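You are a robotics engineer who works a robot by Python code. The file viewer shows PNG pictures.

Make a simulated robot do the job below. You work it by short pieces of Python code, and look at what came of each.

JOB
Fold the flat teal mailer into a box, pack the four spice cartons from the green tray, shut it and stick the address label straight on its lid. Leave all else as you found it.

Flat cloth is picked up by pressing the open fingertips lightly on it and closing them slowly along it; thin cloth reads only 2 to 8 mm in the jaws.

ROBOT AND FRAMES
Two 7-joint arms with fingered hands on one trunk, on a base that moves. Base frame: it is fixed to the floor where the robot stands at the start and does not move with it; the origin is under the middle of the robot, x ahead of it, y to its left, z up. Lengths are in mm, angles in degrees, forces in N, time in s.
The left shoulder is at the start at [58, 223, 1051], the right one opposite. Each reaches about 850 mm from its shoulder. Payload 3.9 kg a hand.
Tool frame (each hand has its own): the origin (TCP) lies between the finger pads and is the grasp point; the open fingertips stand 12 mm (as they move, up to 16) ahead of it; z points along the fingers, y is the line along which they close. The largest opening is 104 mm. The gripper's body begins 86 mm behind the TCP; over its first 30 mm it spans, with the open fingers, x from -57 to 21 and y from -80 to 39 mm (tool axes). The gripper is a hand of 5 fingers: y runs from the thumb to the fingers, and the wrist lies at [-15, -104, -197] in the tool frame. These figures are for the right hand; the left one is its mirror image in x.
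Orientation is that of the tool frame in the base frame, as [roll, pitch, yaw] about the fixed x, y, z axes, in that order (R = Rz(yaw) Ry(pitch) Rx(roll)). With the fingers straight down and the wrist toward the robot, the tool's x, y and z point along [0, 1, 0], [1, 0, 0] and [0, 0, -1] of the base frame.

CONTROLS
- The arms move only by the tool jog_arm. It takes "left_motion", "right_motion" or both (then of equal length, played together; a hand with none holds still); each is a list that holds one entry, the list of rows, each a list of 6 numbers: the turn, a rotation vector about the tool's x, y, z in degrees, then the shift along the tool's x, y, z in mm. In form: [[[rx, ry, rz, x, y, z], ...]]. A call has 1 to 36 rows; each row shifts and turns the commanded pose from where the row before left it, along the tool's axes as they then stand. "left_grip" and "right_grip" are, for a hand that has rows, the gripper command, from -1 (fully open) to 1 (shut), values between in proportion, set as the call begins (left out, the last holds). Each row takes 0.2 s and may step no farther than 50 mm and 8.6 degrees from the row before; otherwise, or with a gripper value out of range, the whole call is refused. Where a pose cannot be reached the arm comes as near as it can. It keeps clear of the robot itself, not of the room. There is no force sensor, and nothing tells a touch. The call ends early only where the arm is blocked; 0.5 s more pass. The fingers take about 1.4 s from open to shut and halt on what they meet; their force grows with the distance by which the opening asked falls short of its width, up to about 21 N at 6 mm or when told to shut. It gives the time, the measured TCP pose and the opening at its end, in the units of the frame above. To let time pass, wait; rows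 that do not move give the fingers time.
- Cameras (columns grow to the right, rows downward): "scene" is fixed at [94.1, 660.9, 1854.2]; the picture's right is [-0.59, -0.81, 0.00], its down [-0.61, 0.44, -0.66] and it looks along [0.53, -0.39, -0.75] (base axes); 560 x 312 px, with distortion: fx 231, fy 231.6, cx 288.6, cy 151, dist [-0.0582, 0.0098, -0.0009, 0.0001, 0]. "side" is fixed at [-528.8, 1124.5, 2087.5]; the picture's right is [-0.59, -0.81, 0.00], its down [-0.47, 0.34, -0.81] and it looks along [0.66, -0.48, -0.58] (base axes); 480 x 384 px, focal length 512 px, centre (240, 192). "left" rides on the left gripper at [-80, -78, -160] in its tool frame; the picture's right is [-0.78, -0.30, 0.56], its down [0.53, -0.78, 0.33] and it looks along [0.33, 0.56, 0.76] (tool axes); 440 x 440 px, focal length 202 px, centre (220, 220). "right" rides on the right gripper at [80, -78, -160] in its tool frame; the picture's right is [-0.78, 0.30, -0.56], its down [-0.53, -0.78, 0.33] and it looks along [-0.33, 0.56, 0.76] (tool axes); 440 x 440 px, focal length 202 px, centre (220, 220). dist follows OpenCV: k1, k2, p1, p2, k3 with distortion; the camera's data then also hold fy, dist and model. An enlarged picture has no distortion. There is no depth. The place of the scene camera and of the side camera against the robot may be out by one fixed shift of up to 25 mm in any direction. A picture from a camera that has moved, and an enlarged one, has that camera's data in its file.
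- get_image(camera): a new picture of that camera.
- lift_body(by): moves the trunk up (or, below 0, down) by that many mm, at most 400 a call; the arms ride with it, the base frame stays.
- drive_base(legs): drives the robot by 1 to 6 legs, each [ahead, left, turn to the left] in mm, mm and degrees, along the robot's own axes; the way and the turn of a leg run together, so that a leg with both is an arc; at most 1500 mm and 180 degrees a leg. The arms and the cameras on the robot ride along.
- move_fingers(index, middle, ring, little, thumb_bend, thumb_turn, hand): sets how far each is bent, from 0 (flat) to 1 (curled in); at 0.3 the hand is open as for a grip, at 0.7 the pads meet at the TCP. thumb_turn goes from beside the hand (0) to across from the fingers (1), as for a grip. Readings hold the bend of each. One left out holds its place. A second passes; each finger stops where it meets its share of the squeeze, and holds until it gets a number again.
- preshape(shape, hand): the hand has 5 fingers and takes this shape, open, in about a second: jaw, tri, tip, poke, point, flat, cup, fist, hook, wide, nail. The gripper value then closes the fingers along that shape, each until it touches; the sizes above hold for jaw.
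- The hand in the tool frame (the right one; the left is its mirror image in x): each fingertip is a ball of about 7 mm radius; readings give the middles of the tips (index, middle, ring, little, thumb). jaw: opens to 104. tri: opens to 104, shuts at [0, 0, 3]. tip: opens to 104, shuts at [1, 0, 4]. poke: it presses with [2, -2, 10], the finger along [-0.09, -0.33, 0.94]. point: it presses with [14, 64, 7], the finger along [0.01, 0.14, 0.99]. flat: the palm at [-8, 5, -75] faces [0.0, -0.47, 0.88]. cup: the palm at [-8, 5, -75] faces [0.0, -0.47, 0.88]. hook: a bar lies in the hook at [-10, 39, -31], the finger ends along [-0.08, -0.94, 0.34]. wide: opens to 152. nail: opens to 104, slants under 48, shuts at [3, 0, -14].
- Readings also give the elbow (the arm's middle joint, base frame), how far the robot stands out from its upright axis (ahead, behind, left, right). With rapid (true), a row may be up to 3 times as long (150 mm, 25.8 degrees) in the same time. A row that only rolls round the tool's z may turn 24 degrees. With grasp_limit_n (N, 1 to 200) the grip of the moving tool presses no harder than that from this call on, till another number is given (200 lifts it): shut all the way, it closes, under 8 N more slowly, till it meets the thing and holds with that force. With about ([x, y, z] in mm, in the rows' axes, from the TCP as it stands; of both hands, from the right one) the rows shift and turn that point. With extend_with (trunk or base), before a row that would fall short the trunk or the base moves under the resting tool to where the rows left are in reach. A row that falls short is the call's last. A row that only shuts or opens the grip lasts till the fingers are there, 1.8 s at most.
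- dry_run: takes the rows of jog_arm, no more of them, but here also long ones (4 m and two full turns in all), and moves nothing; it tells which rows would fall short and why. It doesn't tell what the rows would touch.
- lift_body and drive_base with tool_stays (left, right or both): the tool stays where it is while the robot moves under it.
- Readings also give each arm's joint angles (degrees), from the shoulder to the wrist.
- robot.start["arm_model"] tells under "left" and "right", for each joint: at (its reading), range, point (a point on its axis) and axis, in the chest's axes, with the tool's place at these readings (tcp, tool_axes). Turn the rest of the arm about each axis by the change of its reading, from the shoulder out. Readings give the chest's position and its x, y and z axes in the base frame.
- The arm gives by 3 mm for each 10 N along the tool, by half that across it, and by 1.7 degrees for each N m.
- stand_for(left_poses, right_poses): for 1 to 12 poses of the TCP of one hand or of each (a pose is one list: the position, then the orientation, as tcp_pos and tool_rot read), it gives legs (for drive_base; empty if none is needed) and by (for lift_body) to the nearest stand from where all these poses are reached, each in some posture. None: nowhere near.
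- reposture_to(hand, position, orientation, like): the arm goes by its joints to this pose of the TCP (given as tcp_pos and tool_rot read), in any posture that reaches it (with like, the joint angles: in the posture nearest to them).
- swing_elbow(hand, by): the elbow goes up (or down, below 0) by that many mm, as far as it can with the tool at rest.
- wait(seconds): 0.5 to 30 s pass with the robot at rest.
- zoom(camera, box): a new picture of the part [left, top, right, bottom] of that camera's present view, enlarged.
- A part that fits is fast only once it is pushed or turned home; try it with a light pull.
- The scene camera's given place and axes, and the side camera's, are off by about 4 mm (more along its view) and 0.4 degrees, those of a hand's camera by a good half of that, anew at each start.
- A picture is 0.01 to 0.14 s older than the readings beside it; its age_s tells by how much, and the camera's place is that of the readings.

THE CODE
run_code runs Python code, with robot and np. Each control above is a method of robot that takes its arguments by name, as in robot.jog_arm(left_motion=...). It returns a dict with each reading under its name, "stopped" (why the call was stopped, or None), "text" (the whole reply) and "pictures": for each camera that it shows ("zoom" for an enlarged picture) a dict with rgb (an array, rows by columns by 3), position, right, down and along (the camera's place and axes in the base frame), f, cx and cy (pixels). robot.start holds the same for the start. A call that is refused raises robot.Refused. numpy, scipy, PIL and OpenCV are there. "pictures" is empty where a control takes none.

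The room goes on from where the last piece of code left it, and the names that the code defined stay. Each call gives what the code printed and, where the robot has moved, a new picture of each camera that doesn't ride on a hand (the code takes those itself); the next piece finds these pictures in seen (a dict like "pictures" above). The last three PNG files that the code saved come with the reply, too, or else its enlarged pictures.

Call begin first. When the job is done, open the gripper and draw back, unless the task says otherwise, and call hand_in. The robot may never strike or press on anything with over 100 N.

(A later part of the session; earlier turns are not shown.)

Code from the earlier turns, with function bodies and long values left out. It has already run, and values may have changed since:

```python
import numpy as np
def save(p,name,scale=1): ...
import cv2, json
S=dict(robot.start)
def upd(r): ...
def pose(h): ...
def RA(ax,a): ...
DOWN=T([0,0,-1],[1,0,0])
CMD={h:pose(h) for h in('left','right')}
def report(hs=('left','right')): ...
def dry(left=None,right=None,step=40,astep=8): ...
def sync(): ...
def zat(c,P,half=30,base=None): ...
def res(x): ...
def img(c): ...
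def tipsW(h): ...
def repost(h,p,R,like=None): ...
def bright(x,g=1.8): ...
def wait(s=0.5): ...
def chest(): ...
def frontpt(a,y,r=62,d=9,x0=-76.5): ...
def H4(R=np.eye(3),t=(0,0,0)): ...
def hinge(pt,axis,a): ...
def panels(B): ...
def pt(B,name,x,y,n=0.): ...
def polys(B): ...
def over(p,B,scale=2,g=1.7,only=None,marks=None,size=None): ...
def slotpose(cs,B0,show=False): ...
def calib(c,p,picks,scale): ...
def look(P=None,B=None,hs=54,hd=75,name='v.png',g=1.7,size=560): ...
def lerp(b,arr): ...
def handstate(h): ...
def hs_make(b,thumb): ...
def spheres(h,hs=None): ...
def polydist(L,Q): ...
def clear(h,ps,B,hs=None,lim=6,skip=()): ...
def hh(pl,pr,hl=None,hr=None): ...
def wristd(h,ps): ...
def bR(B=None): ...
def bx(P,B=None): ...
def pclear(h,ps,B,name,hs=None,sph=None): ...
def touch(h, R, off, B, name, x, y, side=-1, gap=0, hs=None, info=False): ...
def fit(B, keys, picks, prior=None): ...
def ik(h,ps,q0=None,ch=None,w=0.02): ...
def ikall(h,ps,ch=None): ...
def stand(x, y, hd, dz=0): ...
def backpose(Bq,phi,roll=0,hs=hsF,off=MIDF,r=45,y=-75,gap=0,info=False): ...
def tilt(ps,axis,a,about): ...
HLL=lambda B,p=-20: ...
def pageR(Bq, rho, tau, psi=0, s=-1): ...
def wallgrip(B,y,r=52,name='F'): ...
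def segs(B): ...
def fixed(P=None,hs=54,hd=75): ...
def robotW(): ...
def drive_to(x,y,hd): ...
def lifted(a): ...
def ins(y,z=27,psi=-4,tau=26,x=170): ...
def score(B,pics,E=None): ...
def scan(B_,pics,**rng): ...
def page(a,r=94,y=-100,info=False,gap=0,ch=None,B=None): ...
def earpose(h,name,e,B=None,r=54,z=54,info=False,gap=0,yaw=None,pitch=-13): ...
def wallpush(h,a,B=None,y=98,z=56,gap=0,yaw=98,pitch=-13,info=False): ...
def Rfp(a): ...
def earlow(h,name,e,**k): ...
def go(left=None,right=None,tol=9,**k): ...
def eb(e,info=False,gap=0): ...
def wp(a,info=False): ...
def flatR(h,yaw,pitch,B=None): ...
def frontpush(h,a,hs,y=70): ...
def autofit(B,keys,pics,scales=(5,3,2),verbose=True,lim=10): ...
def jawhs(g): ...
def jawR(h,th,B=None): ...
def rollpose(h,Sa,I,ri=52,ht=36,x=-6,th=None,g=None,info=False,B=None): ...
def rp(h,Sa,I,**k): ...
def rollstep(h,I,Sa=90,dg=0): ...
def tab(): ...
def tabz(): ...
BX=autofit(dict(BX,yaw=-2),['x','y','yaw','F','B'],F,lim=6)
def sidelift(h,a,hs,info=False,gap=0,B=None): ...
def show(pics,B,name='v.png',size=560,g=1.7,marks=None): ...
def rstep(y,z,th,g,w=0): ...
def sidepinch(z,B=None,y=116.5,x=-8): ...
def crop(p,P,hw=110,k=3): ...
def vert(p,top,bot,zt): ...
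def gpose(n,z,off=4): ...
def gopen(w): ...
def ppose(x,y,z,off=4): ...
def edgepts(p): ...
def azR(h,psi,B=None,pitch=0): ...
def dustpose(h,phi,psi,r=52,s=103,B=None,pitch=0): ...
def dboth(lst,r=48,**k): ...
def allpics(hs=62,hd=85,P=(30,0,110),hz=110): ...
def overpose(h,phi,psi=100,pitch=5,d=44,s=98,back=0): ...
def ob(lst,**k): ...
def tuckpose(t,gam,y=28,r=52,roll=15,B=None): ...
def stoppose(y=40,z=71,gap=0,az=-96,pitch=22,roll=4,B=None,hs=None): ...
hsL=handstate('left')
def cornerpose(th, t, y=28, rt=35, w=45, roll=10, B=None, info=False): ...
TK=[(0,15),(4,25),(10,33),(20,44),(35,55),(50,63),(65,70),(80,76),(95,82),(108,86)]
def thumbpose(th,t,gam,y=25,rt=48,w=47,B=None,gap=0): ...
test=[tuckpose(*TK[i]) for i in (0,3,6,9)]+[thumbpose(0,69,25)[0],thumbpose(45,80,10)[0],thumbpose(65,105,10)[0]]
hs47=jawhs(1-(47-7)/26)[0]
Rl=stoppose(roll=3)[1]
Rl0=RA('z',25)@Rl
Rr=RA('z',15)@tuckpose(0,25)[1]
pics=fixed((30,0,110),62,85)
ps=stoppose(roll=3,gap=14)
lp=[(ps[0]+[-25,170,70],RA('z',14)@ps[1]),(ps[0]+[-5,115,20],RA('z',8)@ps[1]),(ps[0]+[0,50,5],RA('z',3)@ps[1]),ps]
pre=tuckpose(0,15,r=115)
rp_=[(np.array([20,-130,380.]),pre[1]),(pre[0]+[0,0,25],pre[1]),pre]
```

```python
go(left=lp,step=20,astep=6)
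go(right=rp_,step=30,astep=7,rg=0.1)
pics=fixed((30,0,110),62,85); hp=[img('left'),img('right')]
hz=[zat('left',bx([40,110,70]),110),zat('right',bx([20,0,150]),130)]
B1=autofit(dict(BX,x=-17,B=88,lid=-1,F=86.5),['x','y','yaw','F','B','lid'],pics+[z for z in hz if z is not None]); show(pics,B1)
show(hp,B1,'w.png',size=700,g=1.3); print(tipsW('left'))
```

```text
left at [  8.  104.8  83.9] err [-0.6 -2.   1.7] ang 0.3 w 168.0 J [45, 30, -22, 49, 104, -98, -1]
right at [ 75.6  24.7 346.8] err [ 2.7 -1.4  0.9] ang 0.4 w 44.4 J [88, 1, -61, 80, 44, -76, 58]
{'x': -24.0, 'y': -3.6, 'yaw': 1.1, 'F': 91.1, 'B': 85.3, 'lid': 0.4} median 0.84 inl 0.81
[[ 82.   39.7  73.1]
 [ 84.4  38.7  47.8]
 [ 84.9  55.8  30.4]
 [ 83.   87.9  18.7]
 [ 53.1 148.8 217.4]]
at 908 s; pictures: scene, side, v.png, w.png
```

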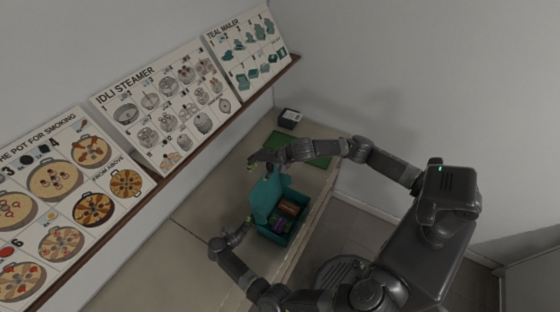

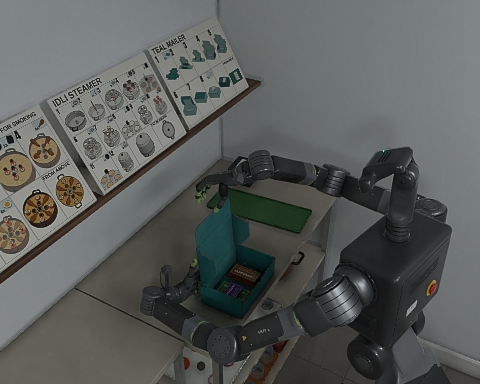

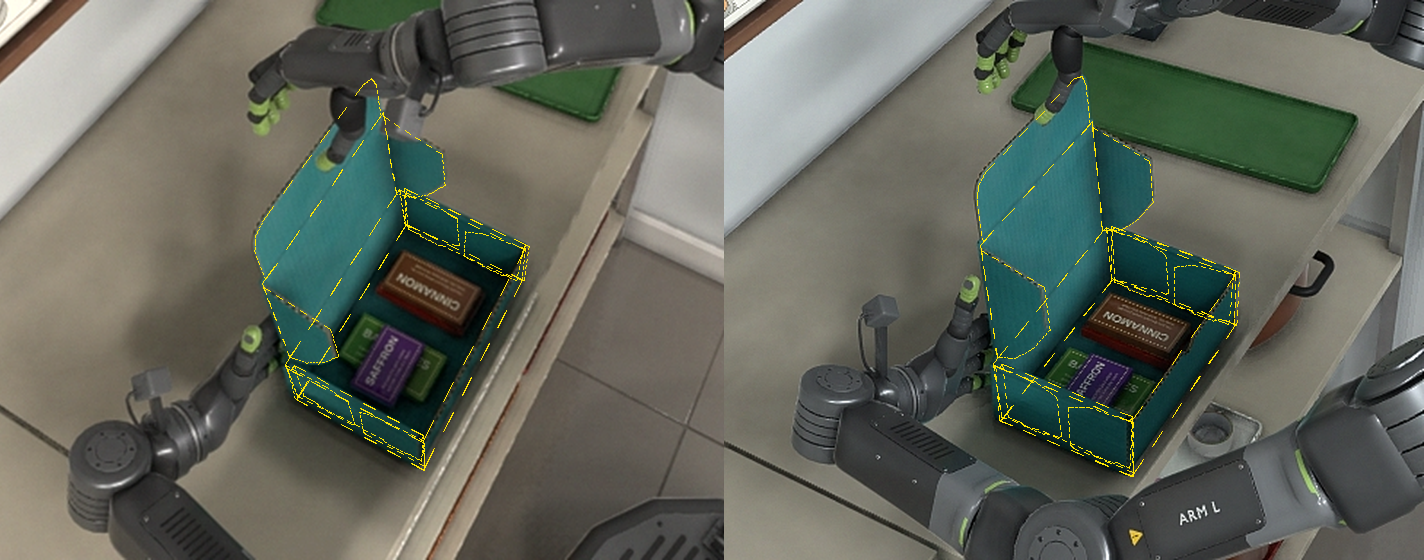

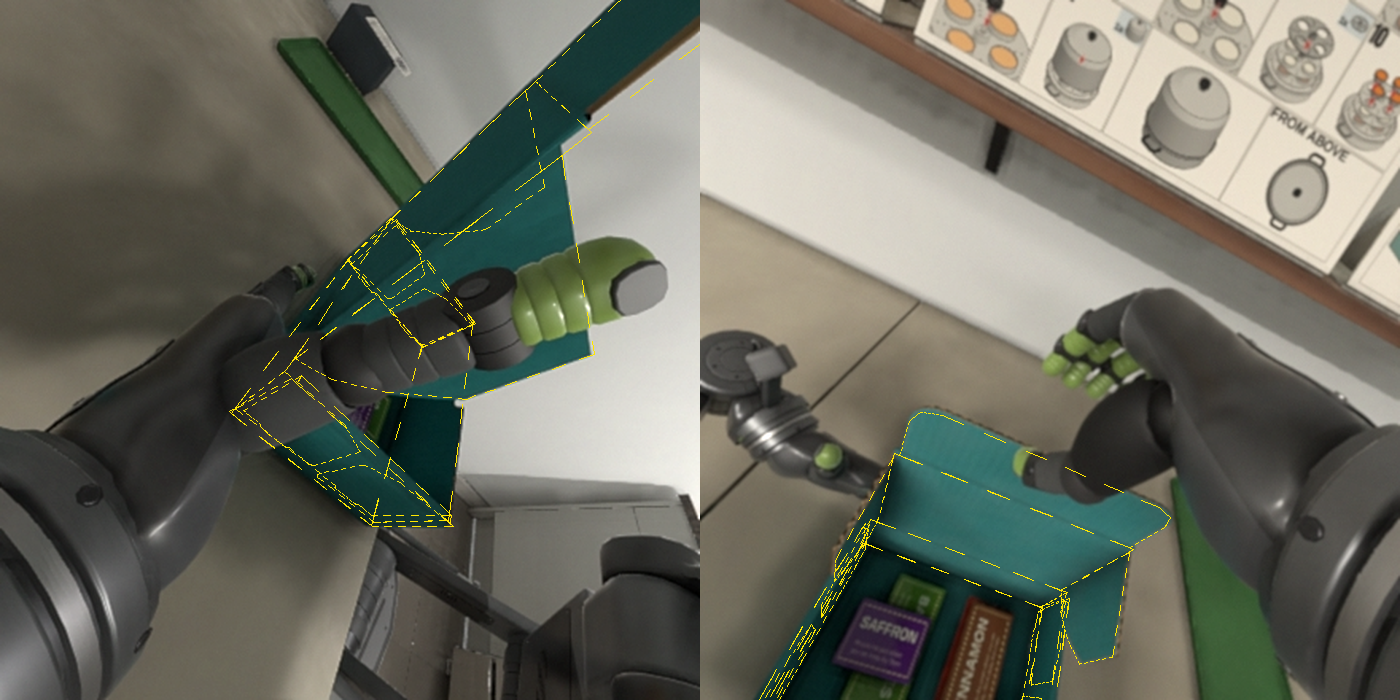

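```python
BX.update(x=-17.2,y=-3.8,yaw=0.6,B=87.6,lid=-1,F=86.5,dL=89,dR=91)
BX.update(autofit(BX,['x','y','yaw','lid'],pics))
go(left=[stoppose(roll=3,gap=0.5)],step=5); print(tipsW('left')[0],pt(BX,'B',146,40,-8.3))
go(right=[tuckpose(0,15)],step=12)
go(right=[tuckpose(0,15)],rg=1,grasp_limit_n=200); wait(0.4); print(tipsW('right'),pt(BX,'tuck',354.5,28))
go(right=[tuckpose(*q) for q in TK[1:5]],step=5,astep=4)
pics=fixed((30,0,110),62,85); B1=autofit(dict(BX,tuck=35),['x','y','yaw','lid','tuck'],pics); show(pics,B1)
show([img('left'),img('right')],B1,'w.png',size=600,g=1.3)
```

```text
{'x': -18.2, 'y': -3.4, 'yaw': 0.8, 'lid': -0.4} median 0.62 inl 0.89
left at [ -4.6 103.9  82.6] err [-1.2 -1.8  1.3] ang 0.4 w 168.0 J [42, 31, -21, 55, 105, -96, 1]
[68.7 36.5 72.4] [68.9 37.8 71.1]
right at [ 71.1  23.8 283.5] err [ 1.  -1.1  0.5] ang 0.3 w 44.4 J [82, 4, -65, 85, 39, -72, 62]
right at [ 70.8  23.8 283.1] err [ 0.7 -1.2  0.1] ang 0.3 w 0.4 J [82, 4, -65, 85, 39, -72, 62]
Traceback (most recent call last):
  File "code157", line 5, in <module>
    go(right=[tuckpose(0,15)],rg=1,grasp_limit_n=200); wait(0.4); print(tipsW('right'),pt(BX,'tuck',354.5,28))
                                                       ~~~~^^^^^
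  File "code15", line 3, in wait
    def wait(s=0.5): upd(robot.wait(seconds=s))
                         ~~~~~~~~~~^^^^^^^^^^^
Refused: 0.4 is not a number from 0.5 to 30
at 913 s; pictures: scene, side
```

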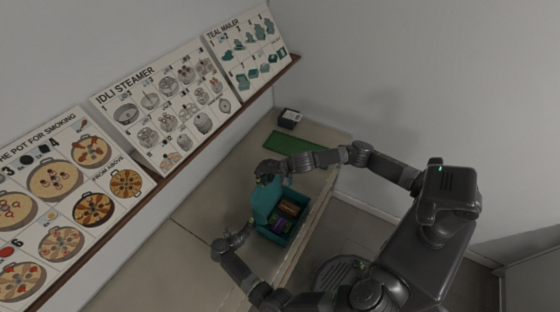

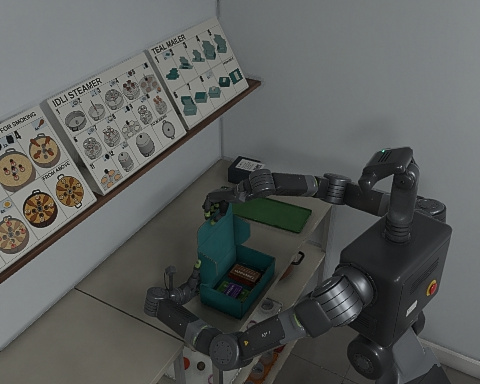

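```python
wait(0.5); print(tipsW('right'),pt(BX,'tuck',354.5,28))
go(right=[tuckpose(*q) for q in TK[1:5]],step=5,astep=4)
pics=fixed((30,0,110),62,85); B1=autofit(dict(BX,tuck=35),['x','y','yaw','lid','tuck'],pics); show(pics,B1)
show([img('left'),img('right')],B1,'w.png',size=600,g=1.3)
```

```text
[[ 73.9  34.1 281.1]
 [ 75.6  14.9 279.4]
 [ 74.3  -1.5 277.1]
 [ 72.3 -19.7 284.5]
 [ 63.6  26.3 278.5]] [ 70.9  25.8 279.7]
right at [ 36.9  24.7 275.9] err [-1.1  0.2  2.2] ang 0.7 w 0.0 J [64, 13, -75, 108, -19, -59, 82]
{'x': -16.2, 'y': -0.6, 'yaw': -2.6, 'lid': 4.6, 'tuck': 30.5} median 0.83 inl 0.79
at 917 s; pictures: scene, side, v.png, w.png
```

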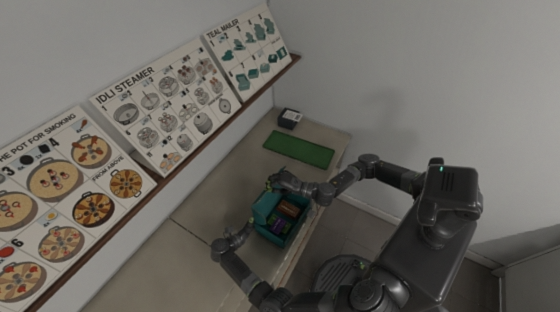

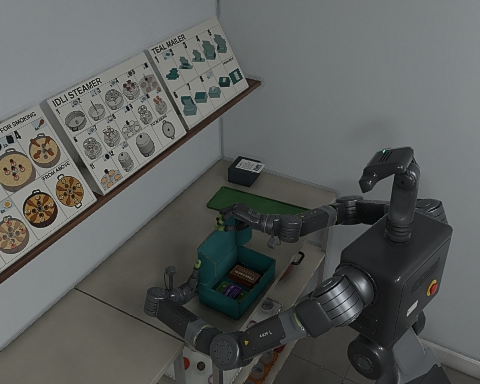

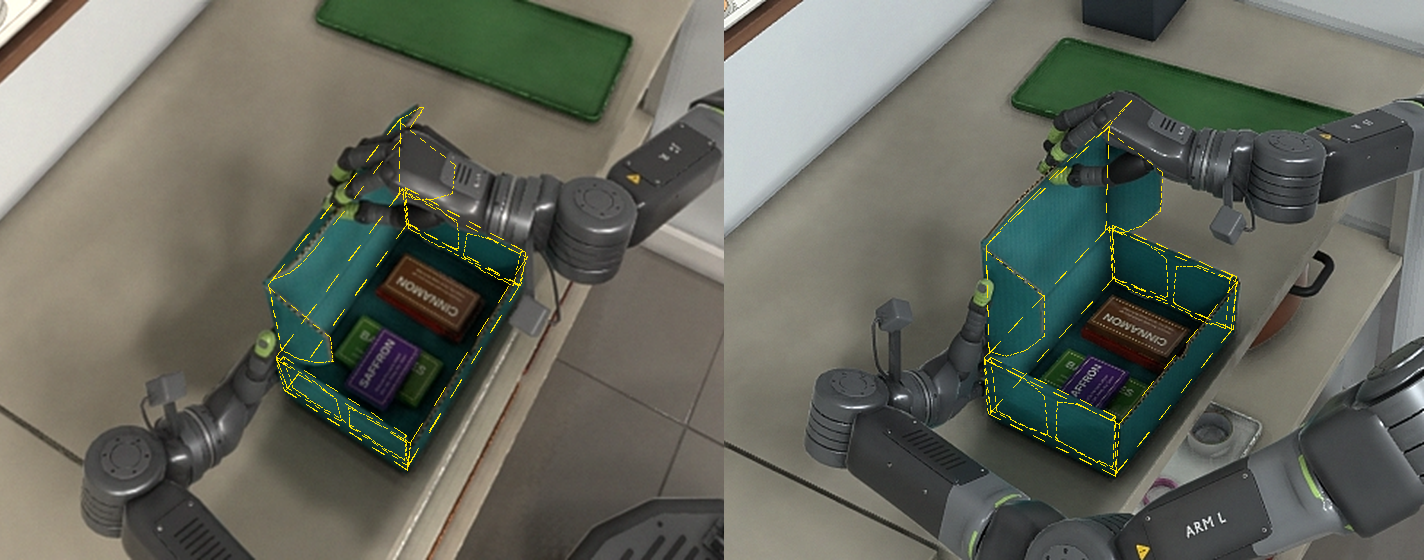

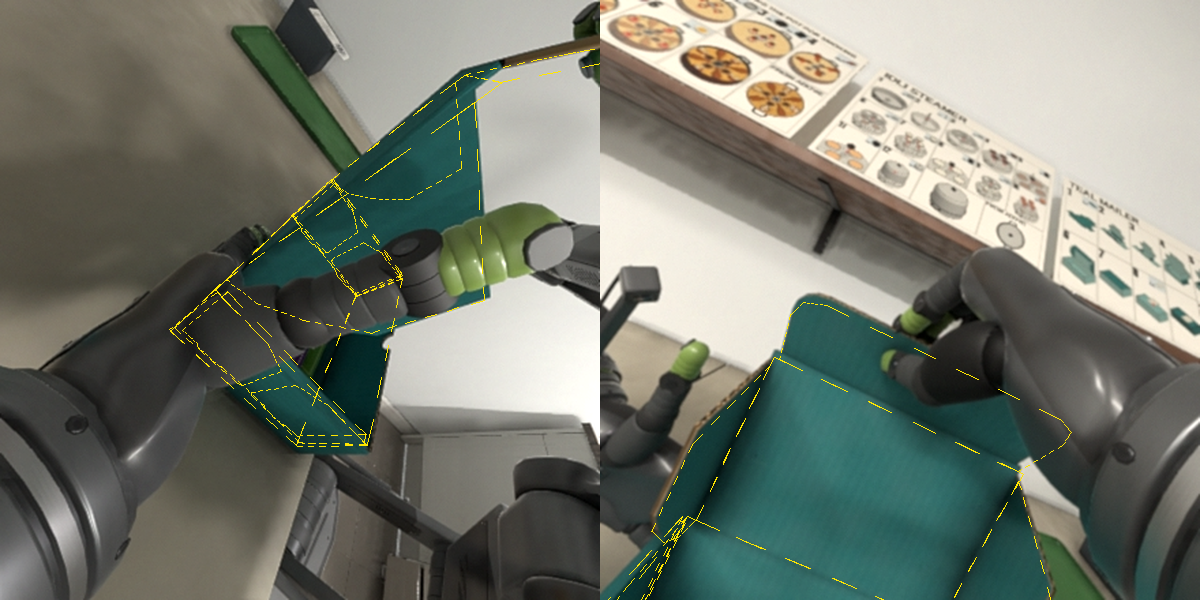

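```python
go(right=[tuckpose(*q) for q in TK[5:8]],step=5,astep=4)
pics=fixed((30,0,110),62,85); B1=autofit(dict(B1,tuck=76),['x','y','yaw','lid','tuck'],pics); show(pics,B1)
show([img('left'),img('right')],B1,'w.png',size=600,g=1.3); print(tipsW('right'),tipsW('left')[0])
```

```text
right at [ 14.2  23.8 244.5] err [-0.2 -0.4  4.4] ang 0.5 w 0.0 J [51, 14, -79, 102, -65, -53, 104]
{'x': -17.4, 'y': -1.3, 'yaw': -2.3, 'lid': 3.3, 'tuck': 73.7} median 0.88 inl 0.90
[[ 17.7  30.1 248.2]
 [ 20.2  14.1 248.3]
 [ 23.4  -2.5 245.7]
 [ 15.  -20.7 247.7]
 [ 15.5  24.4 236.6]] [71.2 36.7 69.5]
at 919 s; pictures: scene, side, v.png, w.png
```

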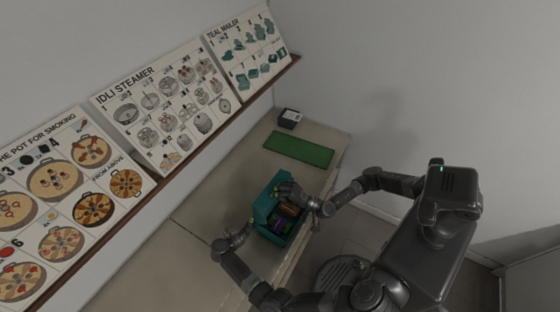

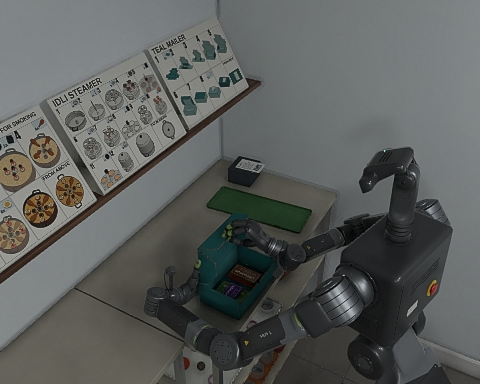

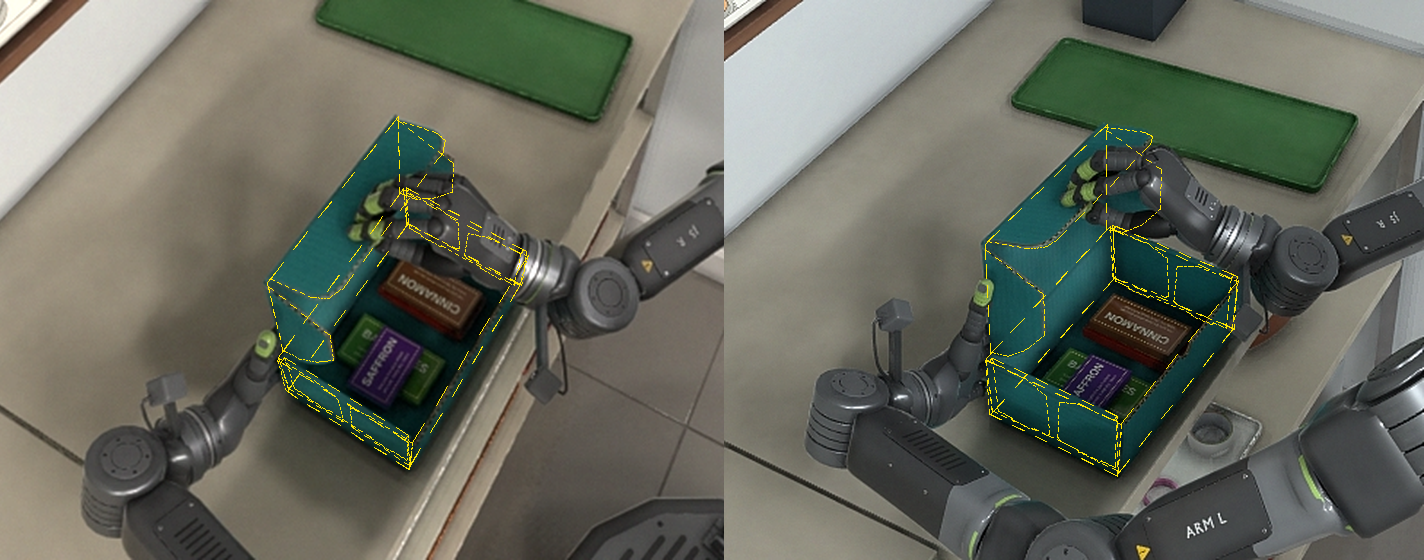

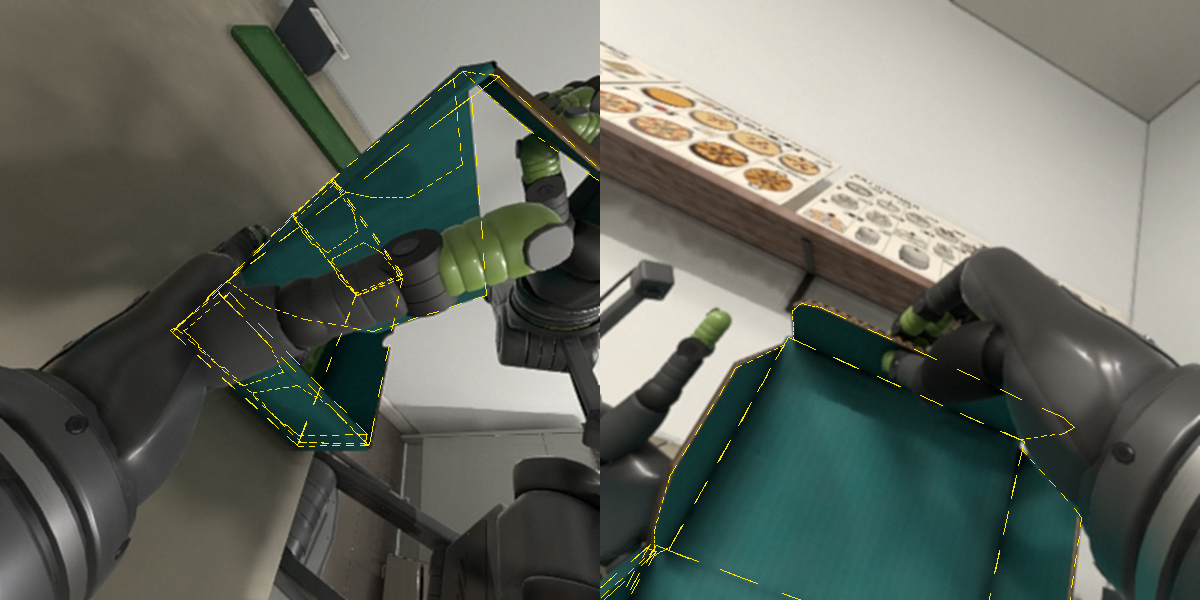

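```python
print(dry(right=[tuckpose(*q) for q in TK[8:]]))
go(right=[tuckpose(*q) for q in TK[8:]],step=5,astep=4)
pics=fixed((30,0,110),62,85); B1=autofit(dict(B1,tuck=103),['x','y','yaw','lid','tuck'],pics); show(pics,B1)
show([img('left'),img('right')],B1,'w.png',size=600,g=1.3); print(tipsW('right'),tipsW('left')[0])
```

```text
every row is in reach
right fingertips at the last pose, as now bent (base frame): [[528.0, 421.0, 999.0], [537.0, 406.0, 1000.0], [547.0, 393.0, 997.0], [547.0, 373.0, 998.0], [530.0, 415.0, 987.0]]
right at [ 14.6  25.6 220.7] err [-0.2  1.4  6.3] ang 1.1 w 0.0 J [49, 12, -83, 91, -87, -57, 120]
{'x': -17.3, 'y': -1.4, 'yaw': -2.2, 'lid': 2.2, 'tuck': 105.9} median 0.71 inl 0.91
[[ 16.6  34.4 222.8]
 [ 19.1  16.1 223.7]
 [ 22.9  -0.2 224.1]
 [ 14.4 -18.9 224. ]
 [ 17.3  26.5 210.8]] [70.2 37.8 71. ]
at 921 s; pictures: scene, side, v.png, w.png
```

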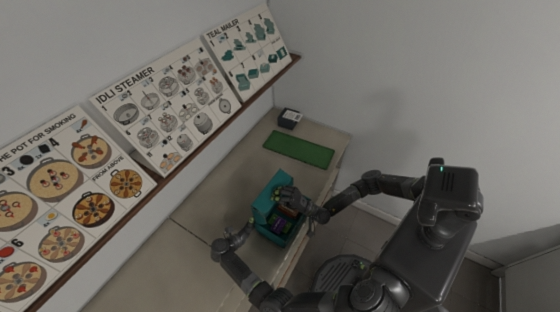

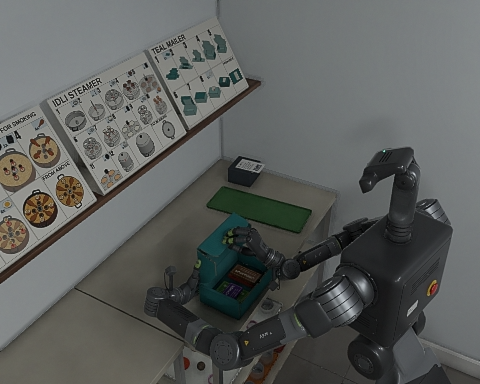

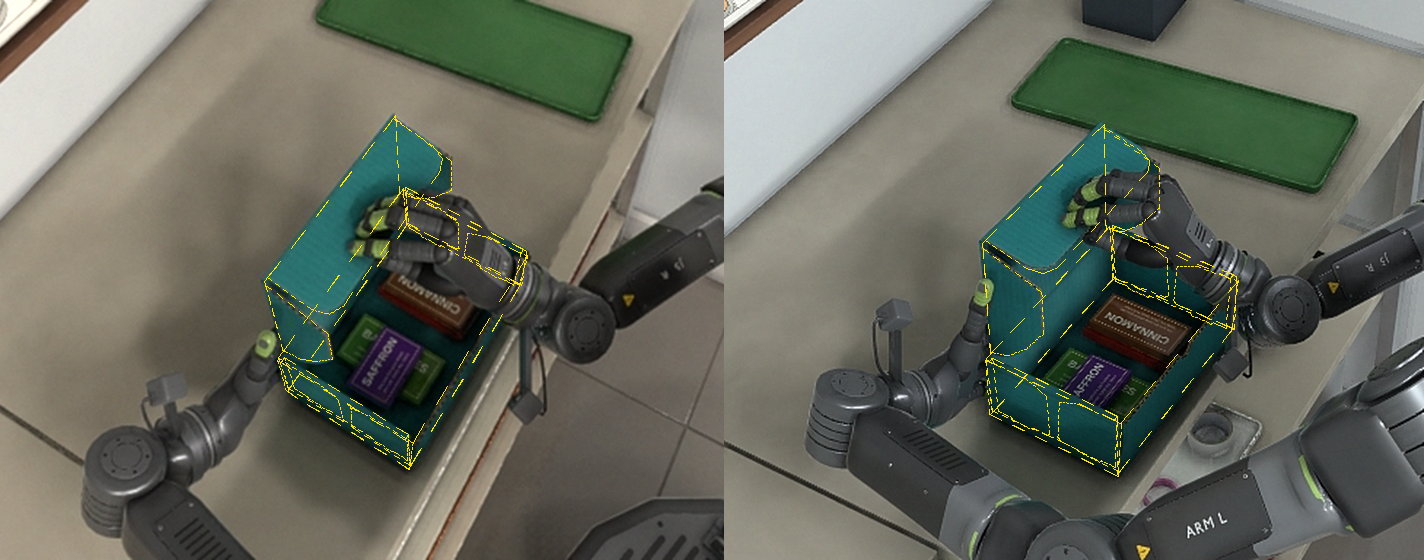

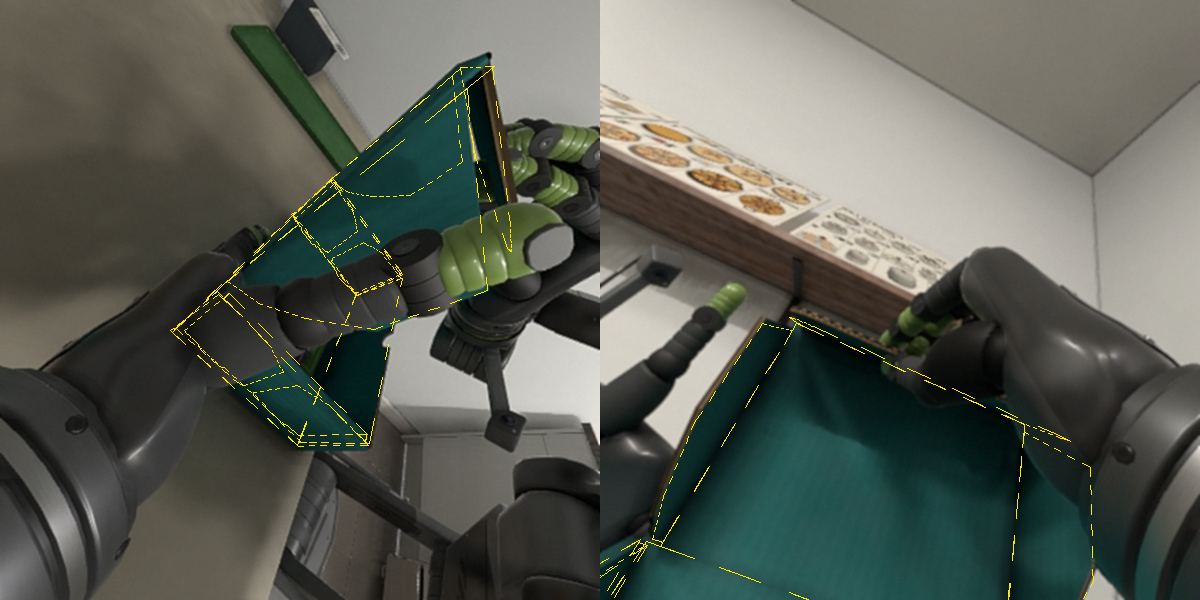

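```python
go(right=[tuckpose(90,80),tuckpose(70,71)],step=6,astep=4)
go(right=[CMD['right']],rg=0.2)
go(right=[tuckpose(70,65,r=115)],step=12)
pics=fixed((30,0,110),62,85); B1=autofit(dict(B1,tuck=69,lid=0),['x','y','yaw','lid','tuck'],pics); show(pics,B1)
show([img('left'),img('right')],B1,'w.png',size=600,g=1.3); print(tipsW('left')[0])
```

```text
right at [ 18.7  23.7 249.3] err [ 1.4 -0.5  0.3] ang 0.2 w 0.0 J [51, 14, -76, 105, -54, -52, 96]
right at [ 18.6  23.3 249.1] err [ 1.4 -0.9  0.1] ang 0.3 w 40.0 J [51, 14, -76, 105, -54, -52, 96]
right at [-38.   24.3 274. ] err [2.7 0.9 0.3] ang 0.3 w 40.0 J [52, 16, -77, 120, -40, -63, 82]
{'x': -17.8, 'y': -1.3, 'yaw': -2.3, 'lid': 1.6, 'tuck': 64.5} median 0.84 inl 0.88
[70.7 37.8 70.8]
at 926 s; pictures: scene, side, v.png, w.png
```

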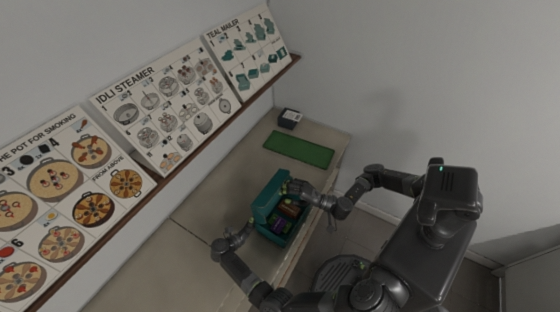

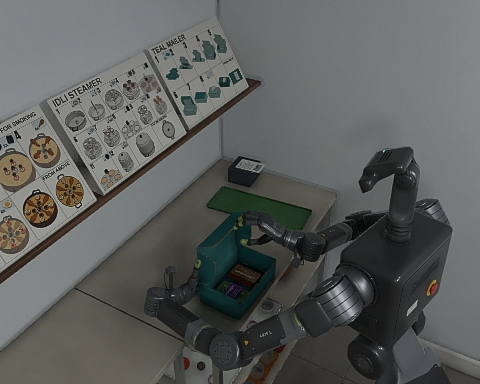

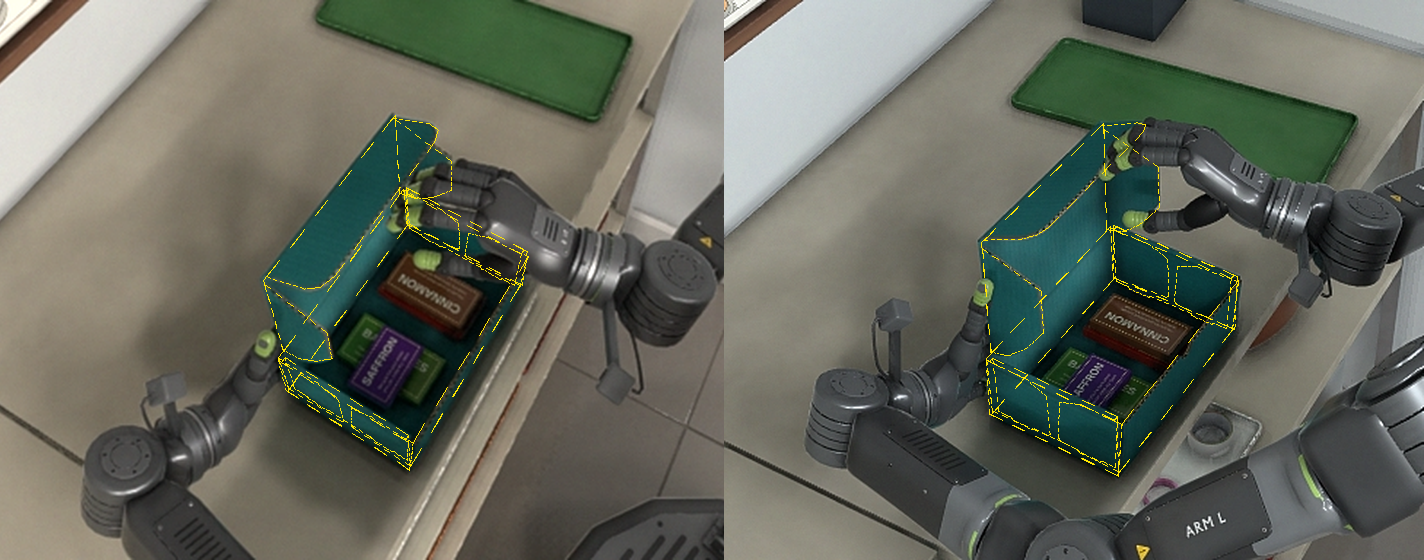

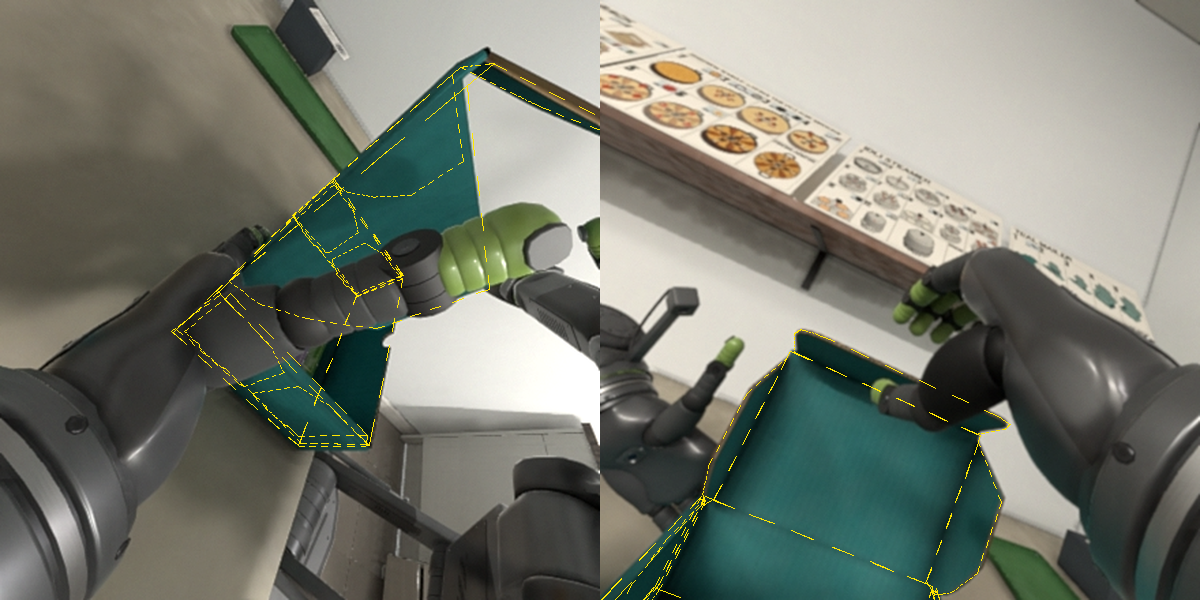

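```python
BX.update(B1); g47=1-(47-7)/26
def tp(th,t,gam,gap=0,rt=48): return thumbpose(th,t,gam,y=42,gap=gap,rt=rt)[0]
path=[(np.array([-50,25,330.]),tp(0,65,45)[1]),tp(0,65,25,gap=45),tp(0,65,25,gap=8)]
print(dry(right=path+[tp(15,65,22),tp(30,66,15),tp(42,70,10),tp(46,92,6),tp(48,105,5),tp(65,105,12)]))
go(right=path,step=20,astep=7,rg=g47); print(S['right_fingertips'])
go(right=[tp(0,65,25),tp(10,65,23),tp(20,65,20),tp(30,66,15)],step=8,astep=4)
pics=fixed((0,0,110),62,85); B1=autofit(dict(BX,tuck=66,lid=32),['x','y','yaw','lid','tuck'],pics); show(pics,B1)
show([img('left'),img('right')],B1,'w.png',size=600,g=1.3)
```

```text
every row is in reach
right fingertips at the last pose, as now bent (base frame): [[493.0, 422.0, 891.0], [499.0, 407.0, 891.0], [506.0, 391.0, 895.0], [510.0, 377.0, 907.0], [444.0, 396.0, 880.0]]
right at [ 71.1  37.5 285.7] err [2.6 0.2 0.6] ang 0.2 w 81.9 J [91, -2, -81, 86, 28, -81, 74]
[[5.6, 47.6, 4.5], [-10.6, 47.2, 4.2], [-27.7, 46.8, -0.6], [-42.5, 49.3, -14.7], [-0.9, -48.0, 3.5]]
right at [-14.4  39.6 226.4] err [ 0.1 -1.   0.5] ang 0.2 w 80.1 J [86, 1, -82, 100, 33, -91, 80]
{'x': -17.9, 'y': -2.8, 'yaw': -2.6, 'lid': 24.4, 'tuck': 76.0} median 0.79 inl 0.84
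at 933 s; pictures: scene, side, v.png, w.png
```

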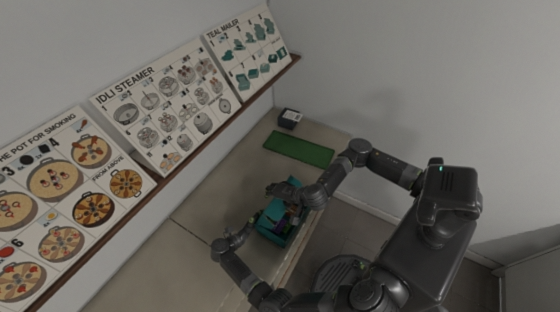

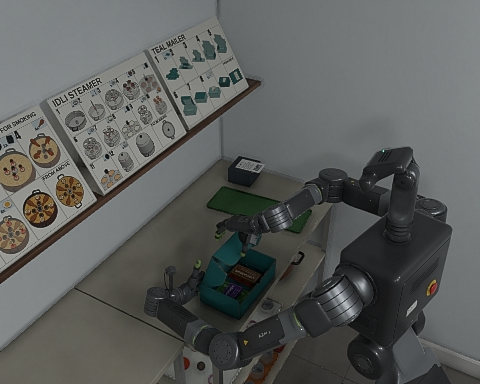

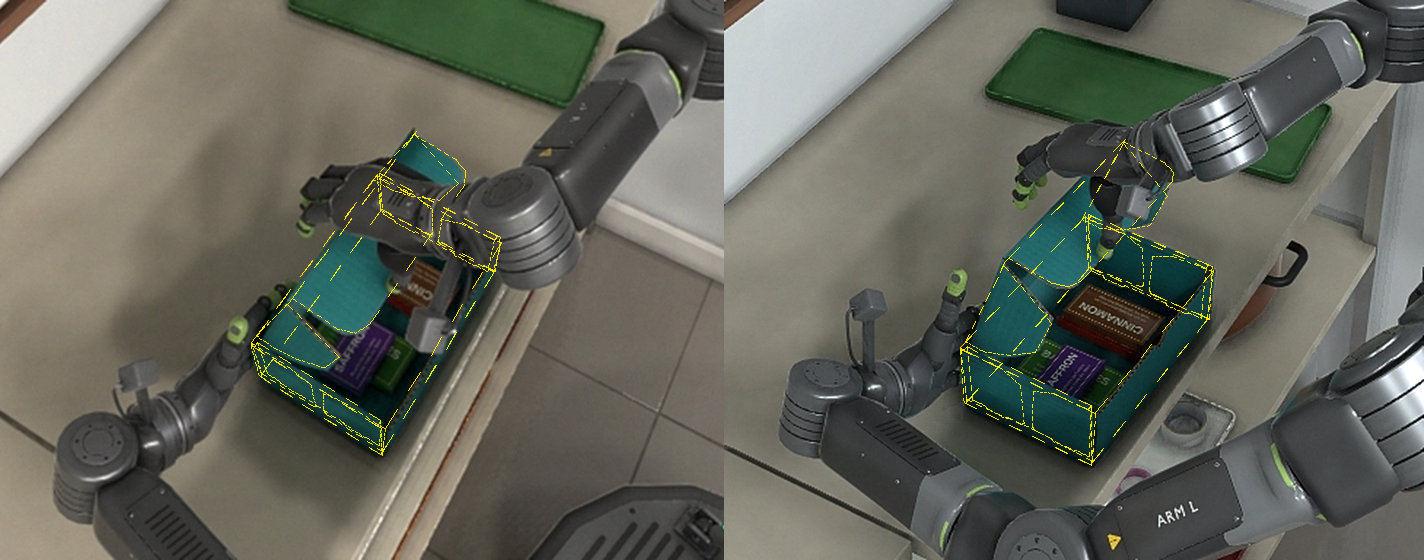

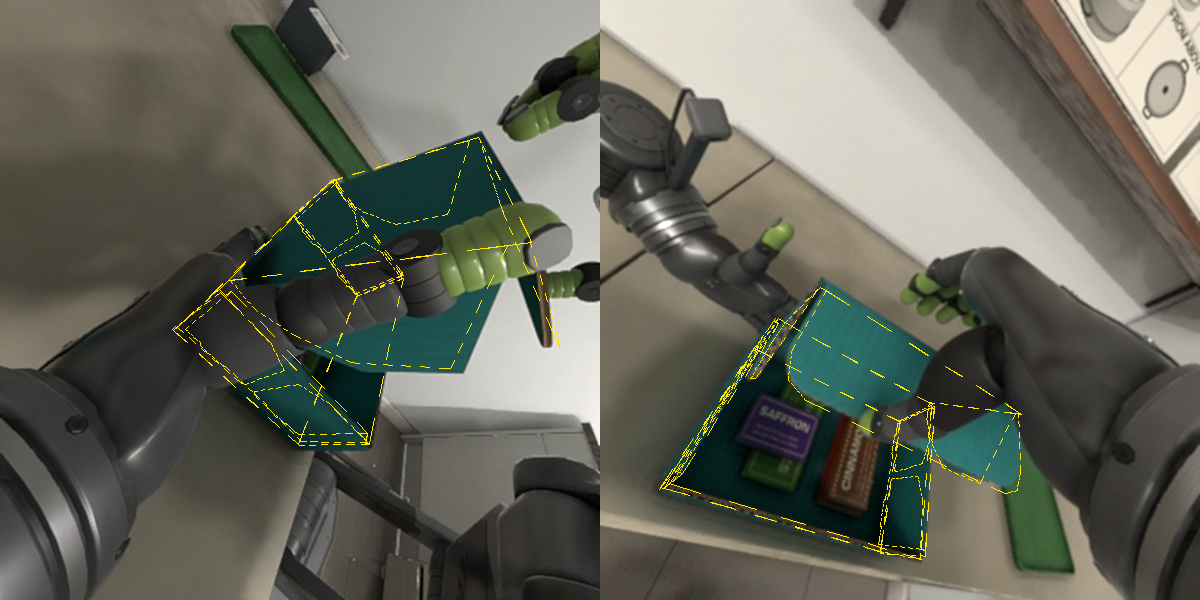

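```python
B1=autofit(B1,['x','y','yaw','lid','tuck','dL','dR'],pics)
def inpanel(B,name,P):
    A=panels(B)[name][0]; return (np.asarray(P)-A[:3,3])@A[:3,:3]
print('thumb in tuck',inpanel(B1,'tuck',tipsW('right')[4])-[302.5,0,0])
a=zat('right',pt(B1,'dL',175,140),28); b=zat('right',pt(B1,'dR',175,-140),28); c=zat('scene',pt(B1,'dL',175,140),12); d=zat('side',pt(B1,'dL',175,140),18); e=zat('side',pt(B1,'dR',175,-140),18)
save(np.hstack([cv2.resize(bright(x['rgb'],1.9),(int(500*x['rgb'].shape[1]/x['rgb'].shape[0]),500)) for x in (a,b,c)]),'v.png')
save(np.hstack([cv2.resize(bright(x['rgb'],2.2),(int(500*x['rgb'].shape[1]/x['rgb'].shape[0]),500)) for x in (d,e)]),'w.png')
```

```text
{'x': -18.4, 'y': -3.6, 'yaw': -3.0, 'lid': 24.2, 'tuck': 85.1, 'dL': 91.2, 'dR': 93.7} median 0.68 inl 0.88
thumb in tuck [ 65.4  43.4 -13.7]
at 933 s; pictures: v.png, w.png
```

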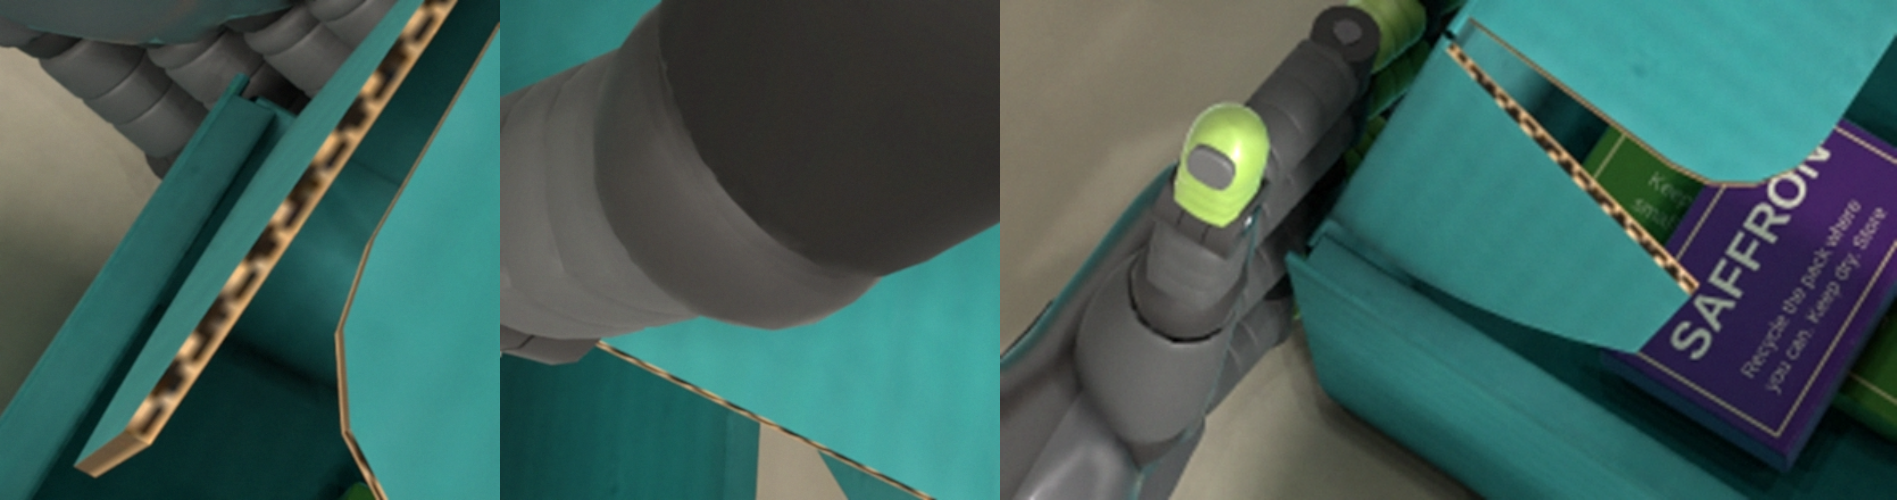

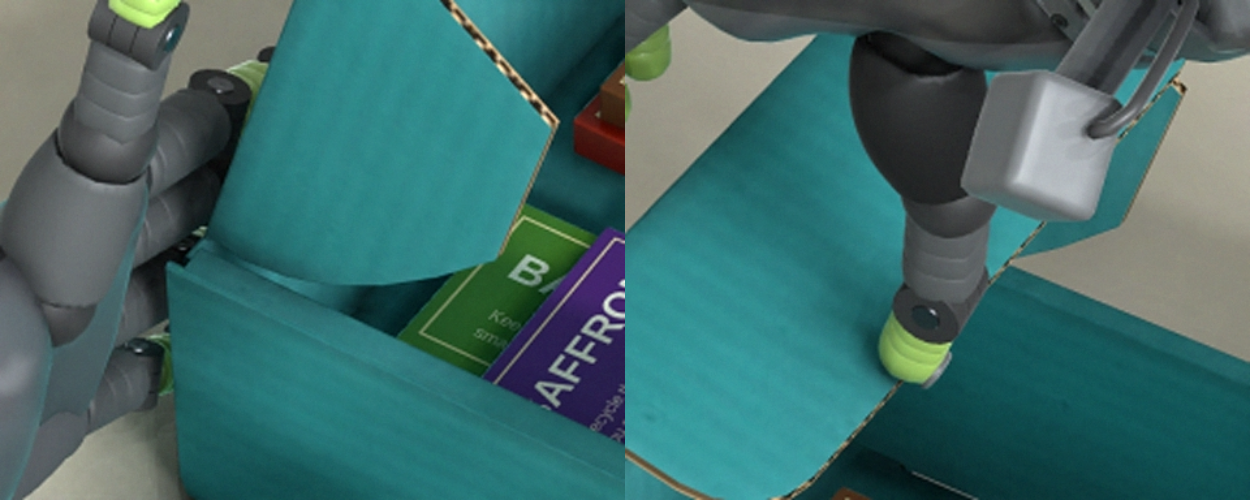

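```python
BX.update(x=-18.2,y=-3.2,yaw=-2.8,dL=90,dR=92)
def cp(th,t,rt=46,w=29.5,info=False): return cornerpose(th,t,y=42,rt=rt,w=w,roll=0,info=info)
g29=1-(29-7)/26; hs29=jawhs(g29)[0]
for th,t in((25,86),(32,92),(40,98),(48,104),(56,106),(64,106)):
    q,Bq=cp(th,t,info=True); print('   ',q[0],clear('right',q,Bq,hs29,lim=8))
q=cp(25,86)[0]
print(dry(right=[q]+[cp(*a)[0] for a in((32,92),(40,98),(48,104),(56,106),(64,106))]))
print(pose('right'))
```

```text
th 25 t 86 finger s from tuck crease 13 z_tool [ 0. -0. -1.]
    [-15.5  38.7 208.3] {'lid:index': -2.0, 'lid:middle': -1.0, 'tuck:thumb': -0.0, 'lid:ring': 1.0, 'tuck:index': 7.0, 'tuck:ring': 7.0}
th 32 t 92 finger s from tuck crease 16 z_tool [ 0.2 -0.  -1. ]
    [-29.3  39.4 194.4] {'lid:index': -1.0, 'lid:middle': -1.0, 'tuck:thumb': -0.0, 'lid:ring': 1.0}
th 40 t 98 finger s from tuck crease 19 z_tool [ 0.3 -0.  -0.9]
    [-41.9  40.  177. ] {'lid:index': -1.0, 'lid:middle': -1.0, 'tuck:thumb': -0.0, 'lid:ring': 1.0, 'lid:little': 8.0}
th 48 t 104 finger s from tuck crease 25 z_tool [ 0.4 -0.  -0.9]
    [-50.5  40.4 157.9] {'lid:index': -1.0, 'lid:middle': -1.0, 'tuck:thumb': -0.0, 'lid:ring': 1.0, 'lid:little': 8.0}
th 56 t 106 finger s from tuck crease 27 z_tool [ 0.6 -0.  -0.8]
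    [-58.8  40.8 140.3] {'lid:index': -1.0, 'lid:middle': -1.0, 'tuck:thumb': -0.0, 'lid:ring': 1.0, 'lid:little': 8.0}
th 64 t 106 finger s from tuck crease 27 z_tool [ 0.7 -0.  -0.7]
    [-66.1  41.2 122.7] {'lid:index': -1.0, 'lid:middle': -1.0, 'tuck:thumb': -0.0, 'lid:ring': 1.0, 'lid:little': 8.0}
every row is in reach
right fingertips at the last pose, as now bent (base frame): [[481.0, 414.0, 932.0], [487.0, 399.0, 932.0], [491.0, 382.0, 935.0], [488.0, 366.0, 947.0], [417.0, 383.0, 870.0]]
(array([-14.4,  39.6, 226.4]), array([[ 0. ,  1. ,  0.3],
       [ 1. , -0. , -0. ],
       [ 0. ,  0.3, -1. ]]))
at 933 s; pictures: scene, side
```

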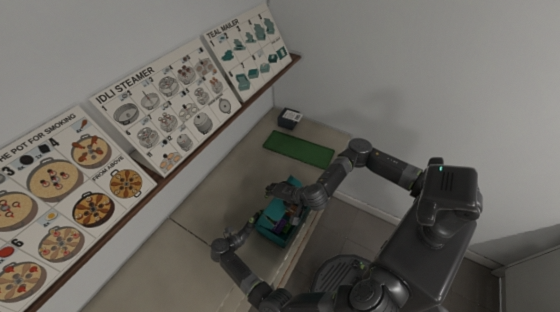

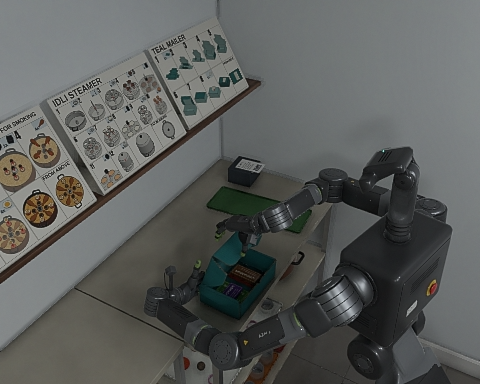

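```python
p,R=CMD['right']
go(right=[(p+[4,0,-3],R)],rg=1-(38-7)/26)
go(right=[(q[0]+[6,0,1],q[1])],step=5,astep=4); print(tipsW('right'))
go(right=[q],rg=g29); print(tipsW('right'))
go(right=[cp(32,92)[0],cp(40,97)[0]],step=5,astep=4); print(tipsW('right'),S['right_fingertips'])
pics=fixed((-10,0,100),56,78); B1=autofit(dict(BX,tuck=97,lid=42),['x','y','yaw','lid','tuck'],pics); show(pics,B1)
print('thumb in tuck',inpanel(B1,'tuck',tipsW('right')[4])-[302.5,0,0],'index',inpanel(B1,'lid',tipsW('right')[0])-[302.5,0,0])
show([img('left'),img('right')],B1,'w.png',size=600,g=1.3)
```

```text
right at [ -9.4  40.6 225.2] err [ 1.  -0.1  2.3] ang 0.2 w 66.7 J [86, 1, -82, 99, 33, -90, 80]
right at [ -8.2  38.4 211. ] err [ 1.4 -0.3  1.7] ang 0.3 w 56.6 J [86, -2, -77, 88, 46, -91, 71]
[[ 27.   43.  207. ]
 [ 28.8  26.2 207. ]
 [ 26.1   8.9 211.3]
 [ 24.2  -4.  223. ]
 [-44.7  40.7 207.6]]
right at [-14.8  38.2 210.6] err [ 0.7 -0.5  2.3] ang 0.3 w 38.3 J [85, -1, -77, 89, 46, -92, 71]
[[  9.2  42.6 206.4]
 [ 12.5  25.8 207.7]
 [ 16.    8.6 209.9]
 [  7.5  -4.8 222.7]
 [-38.3  39.  209.3]]
right at [-41.6  40.6 180.6] err [0.6 0.5 3.1] ang 0.5 w 43.3 J [82, 2, -88, 107, 24, -93, 88]
[[-12.8  44.8 186.5]
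 [-13.9  28.2 185.4]
 [-14.4  11.  189.6]
 [-17.4  -2.7 201.5]
 [-67.8  41.4 169. ]] [[5.8, 29.0, 3.4], [-10.9, 28.4, 4.3], [-28.1, 30.1, 0.4], [-41.9, 31.7, -11.7], [-0.6, -28.5, 2.8]]
{'x': -16.1, 'y': -0.9, 'yaw': -1.9, 'lid': 47.0, 'tuck': 90.9} median 0.85 inl 0.73
thumb in tuck [31.6 40.5 -9. ] index [-17.5  45.8 -19.7]
at 938 s; pictures: scene, side, v.png, w.png
```

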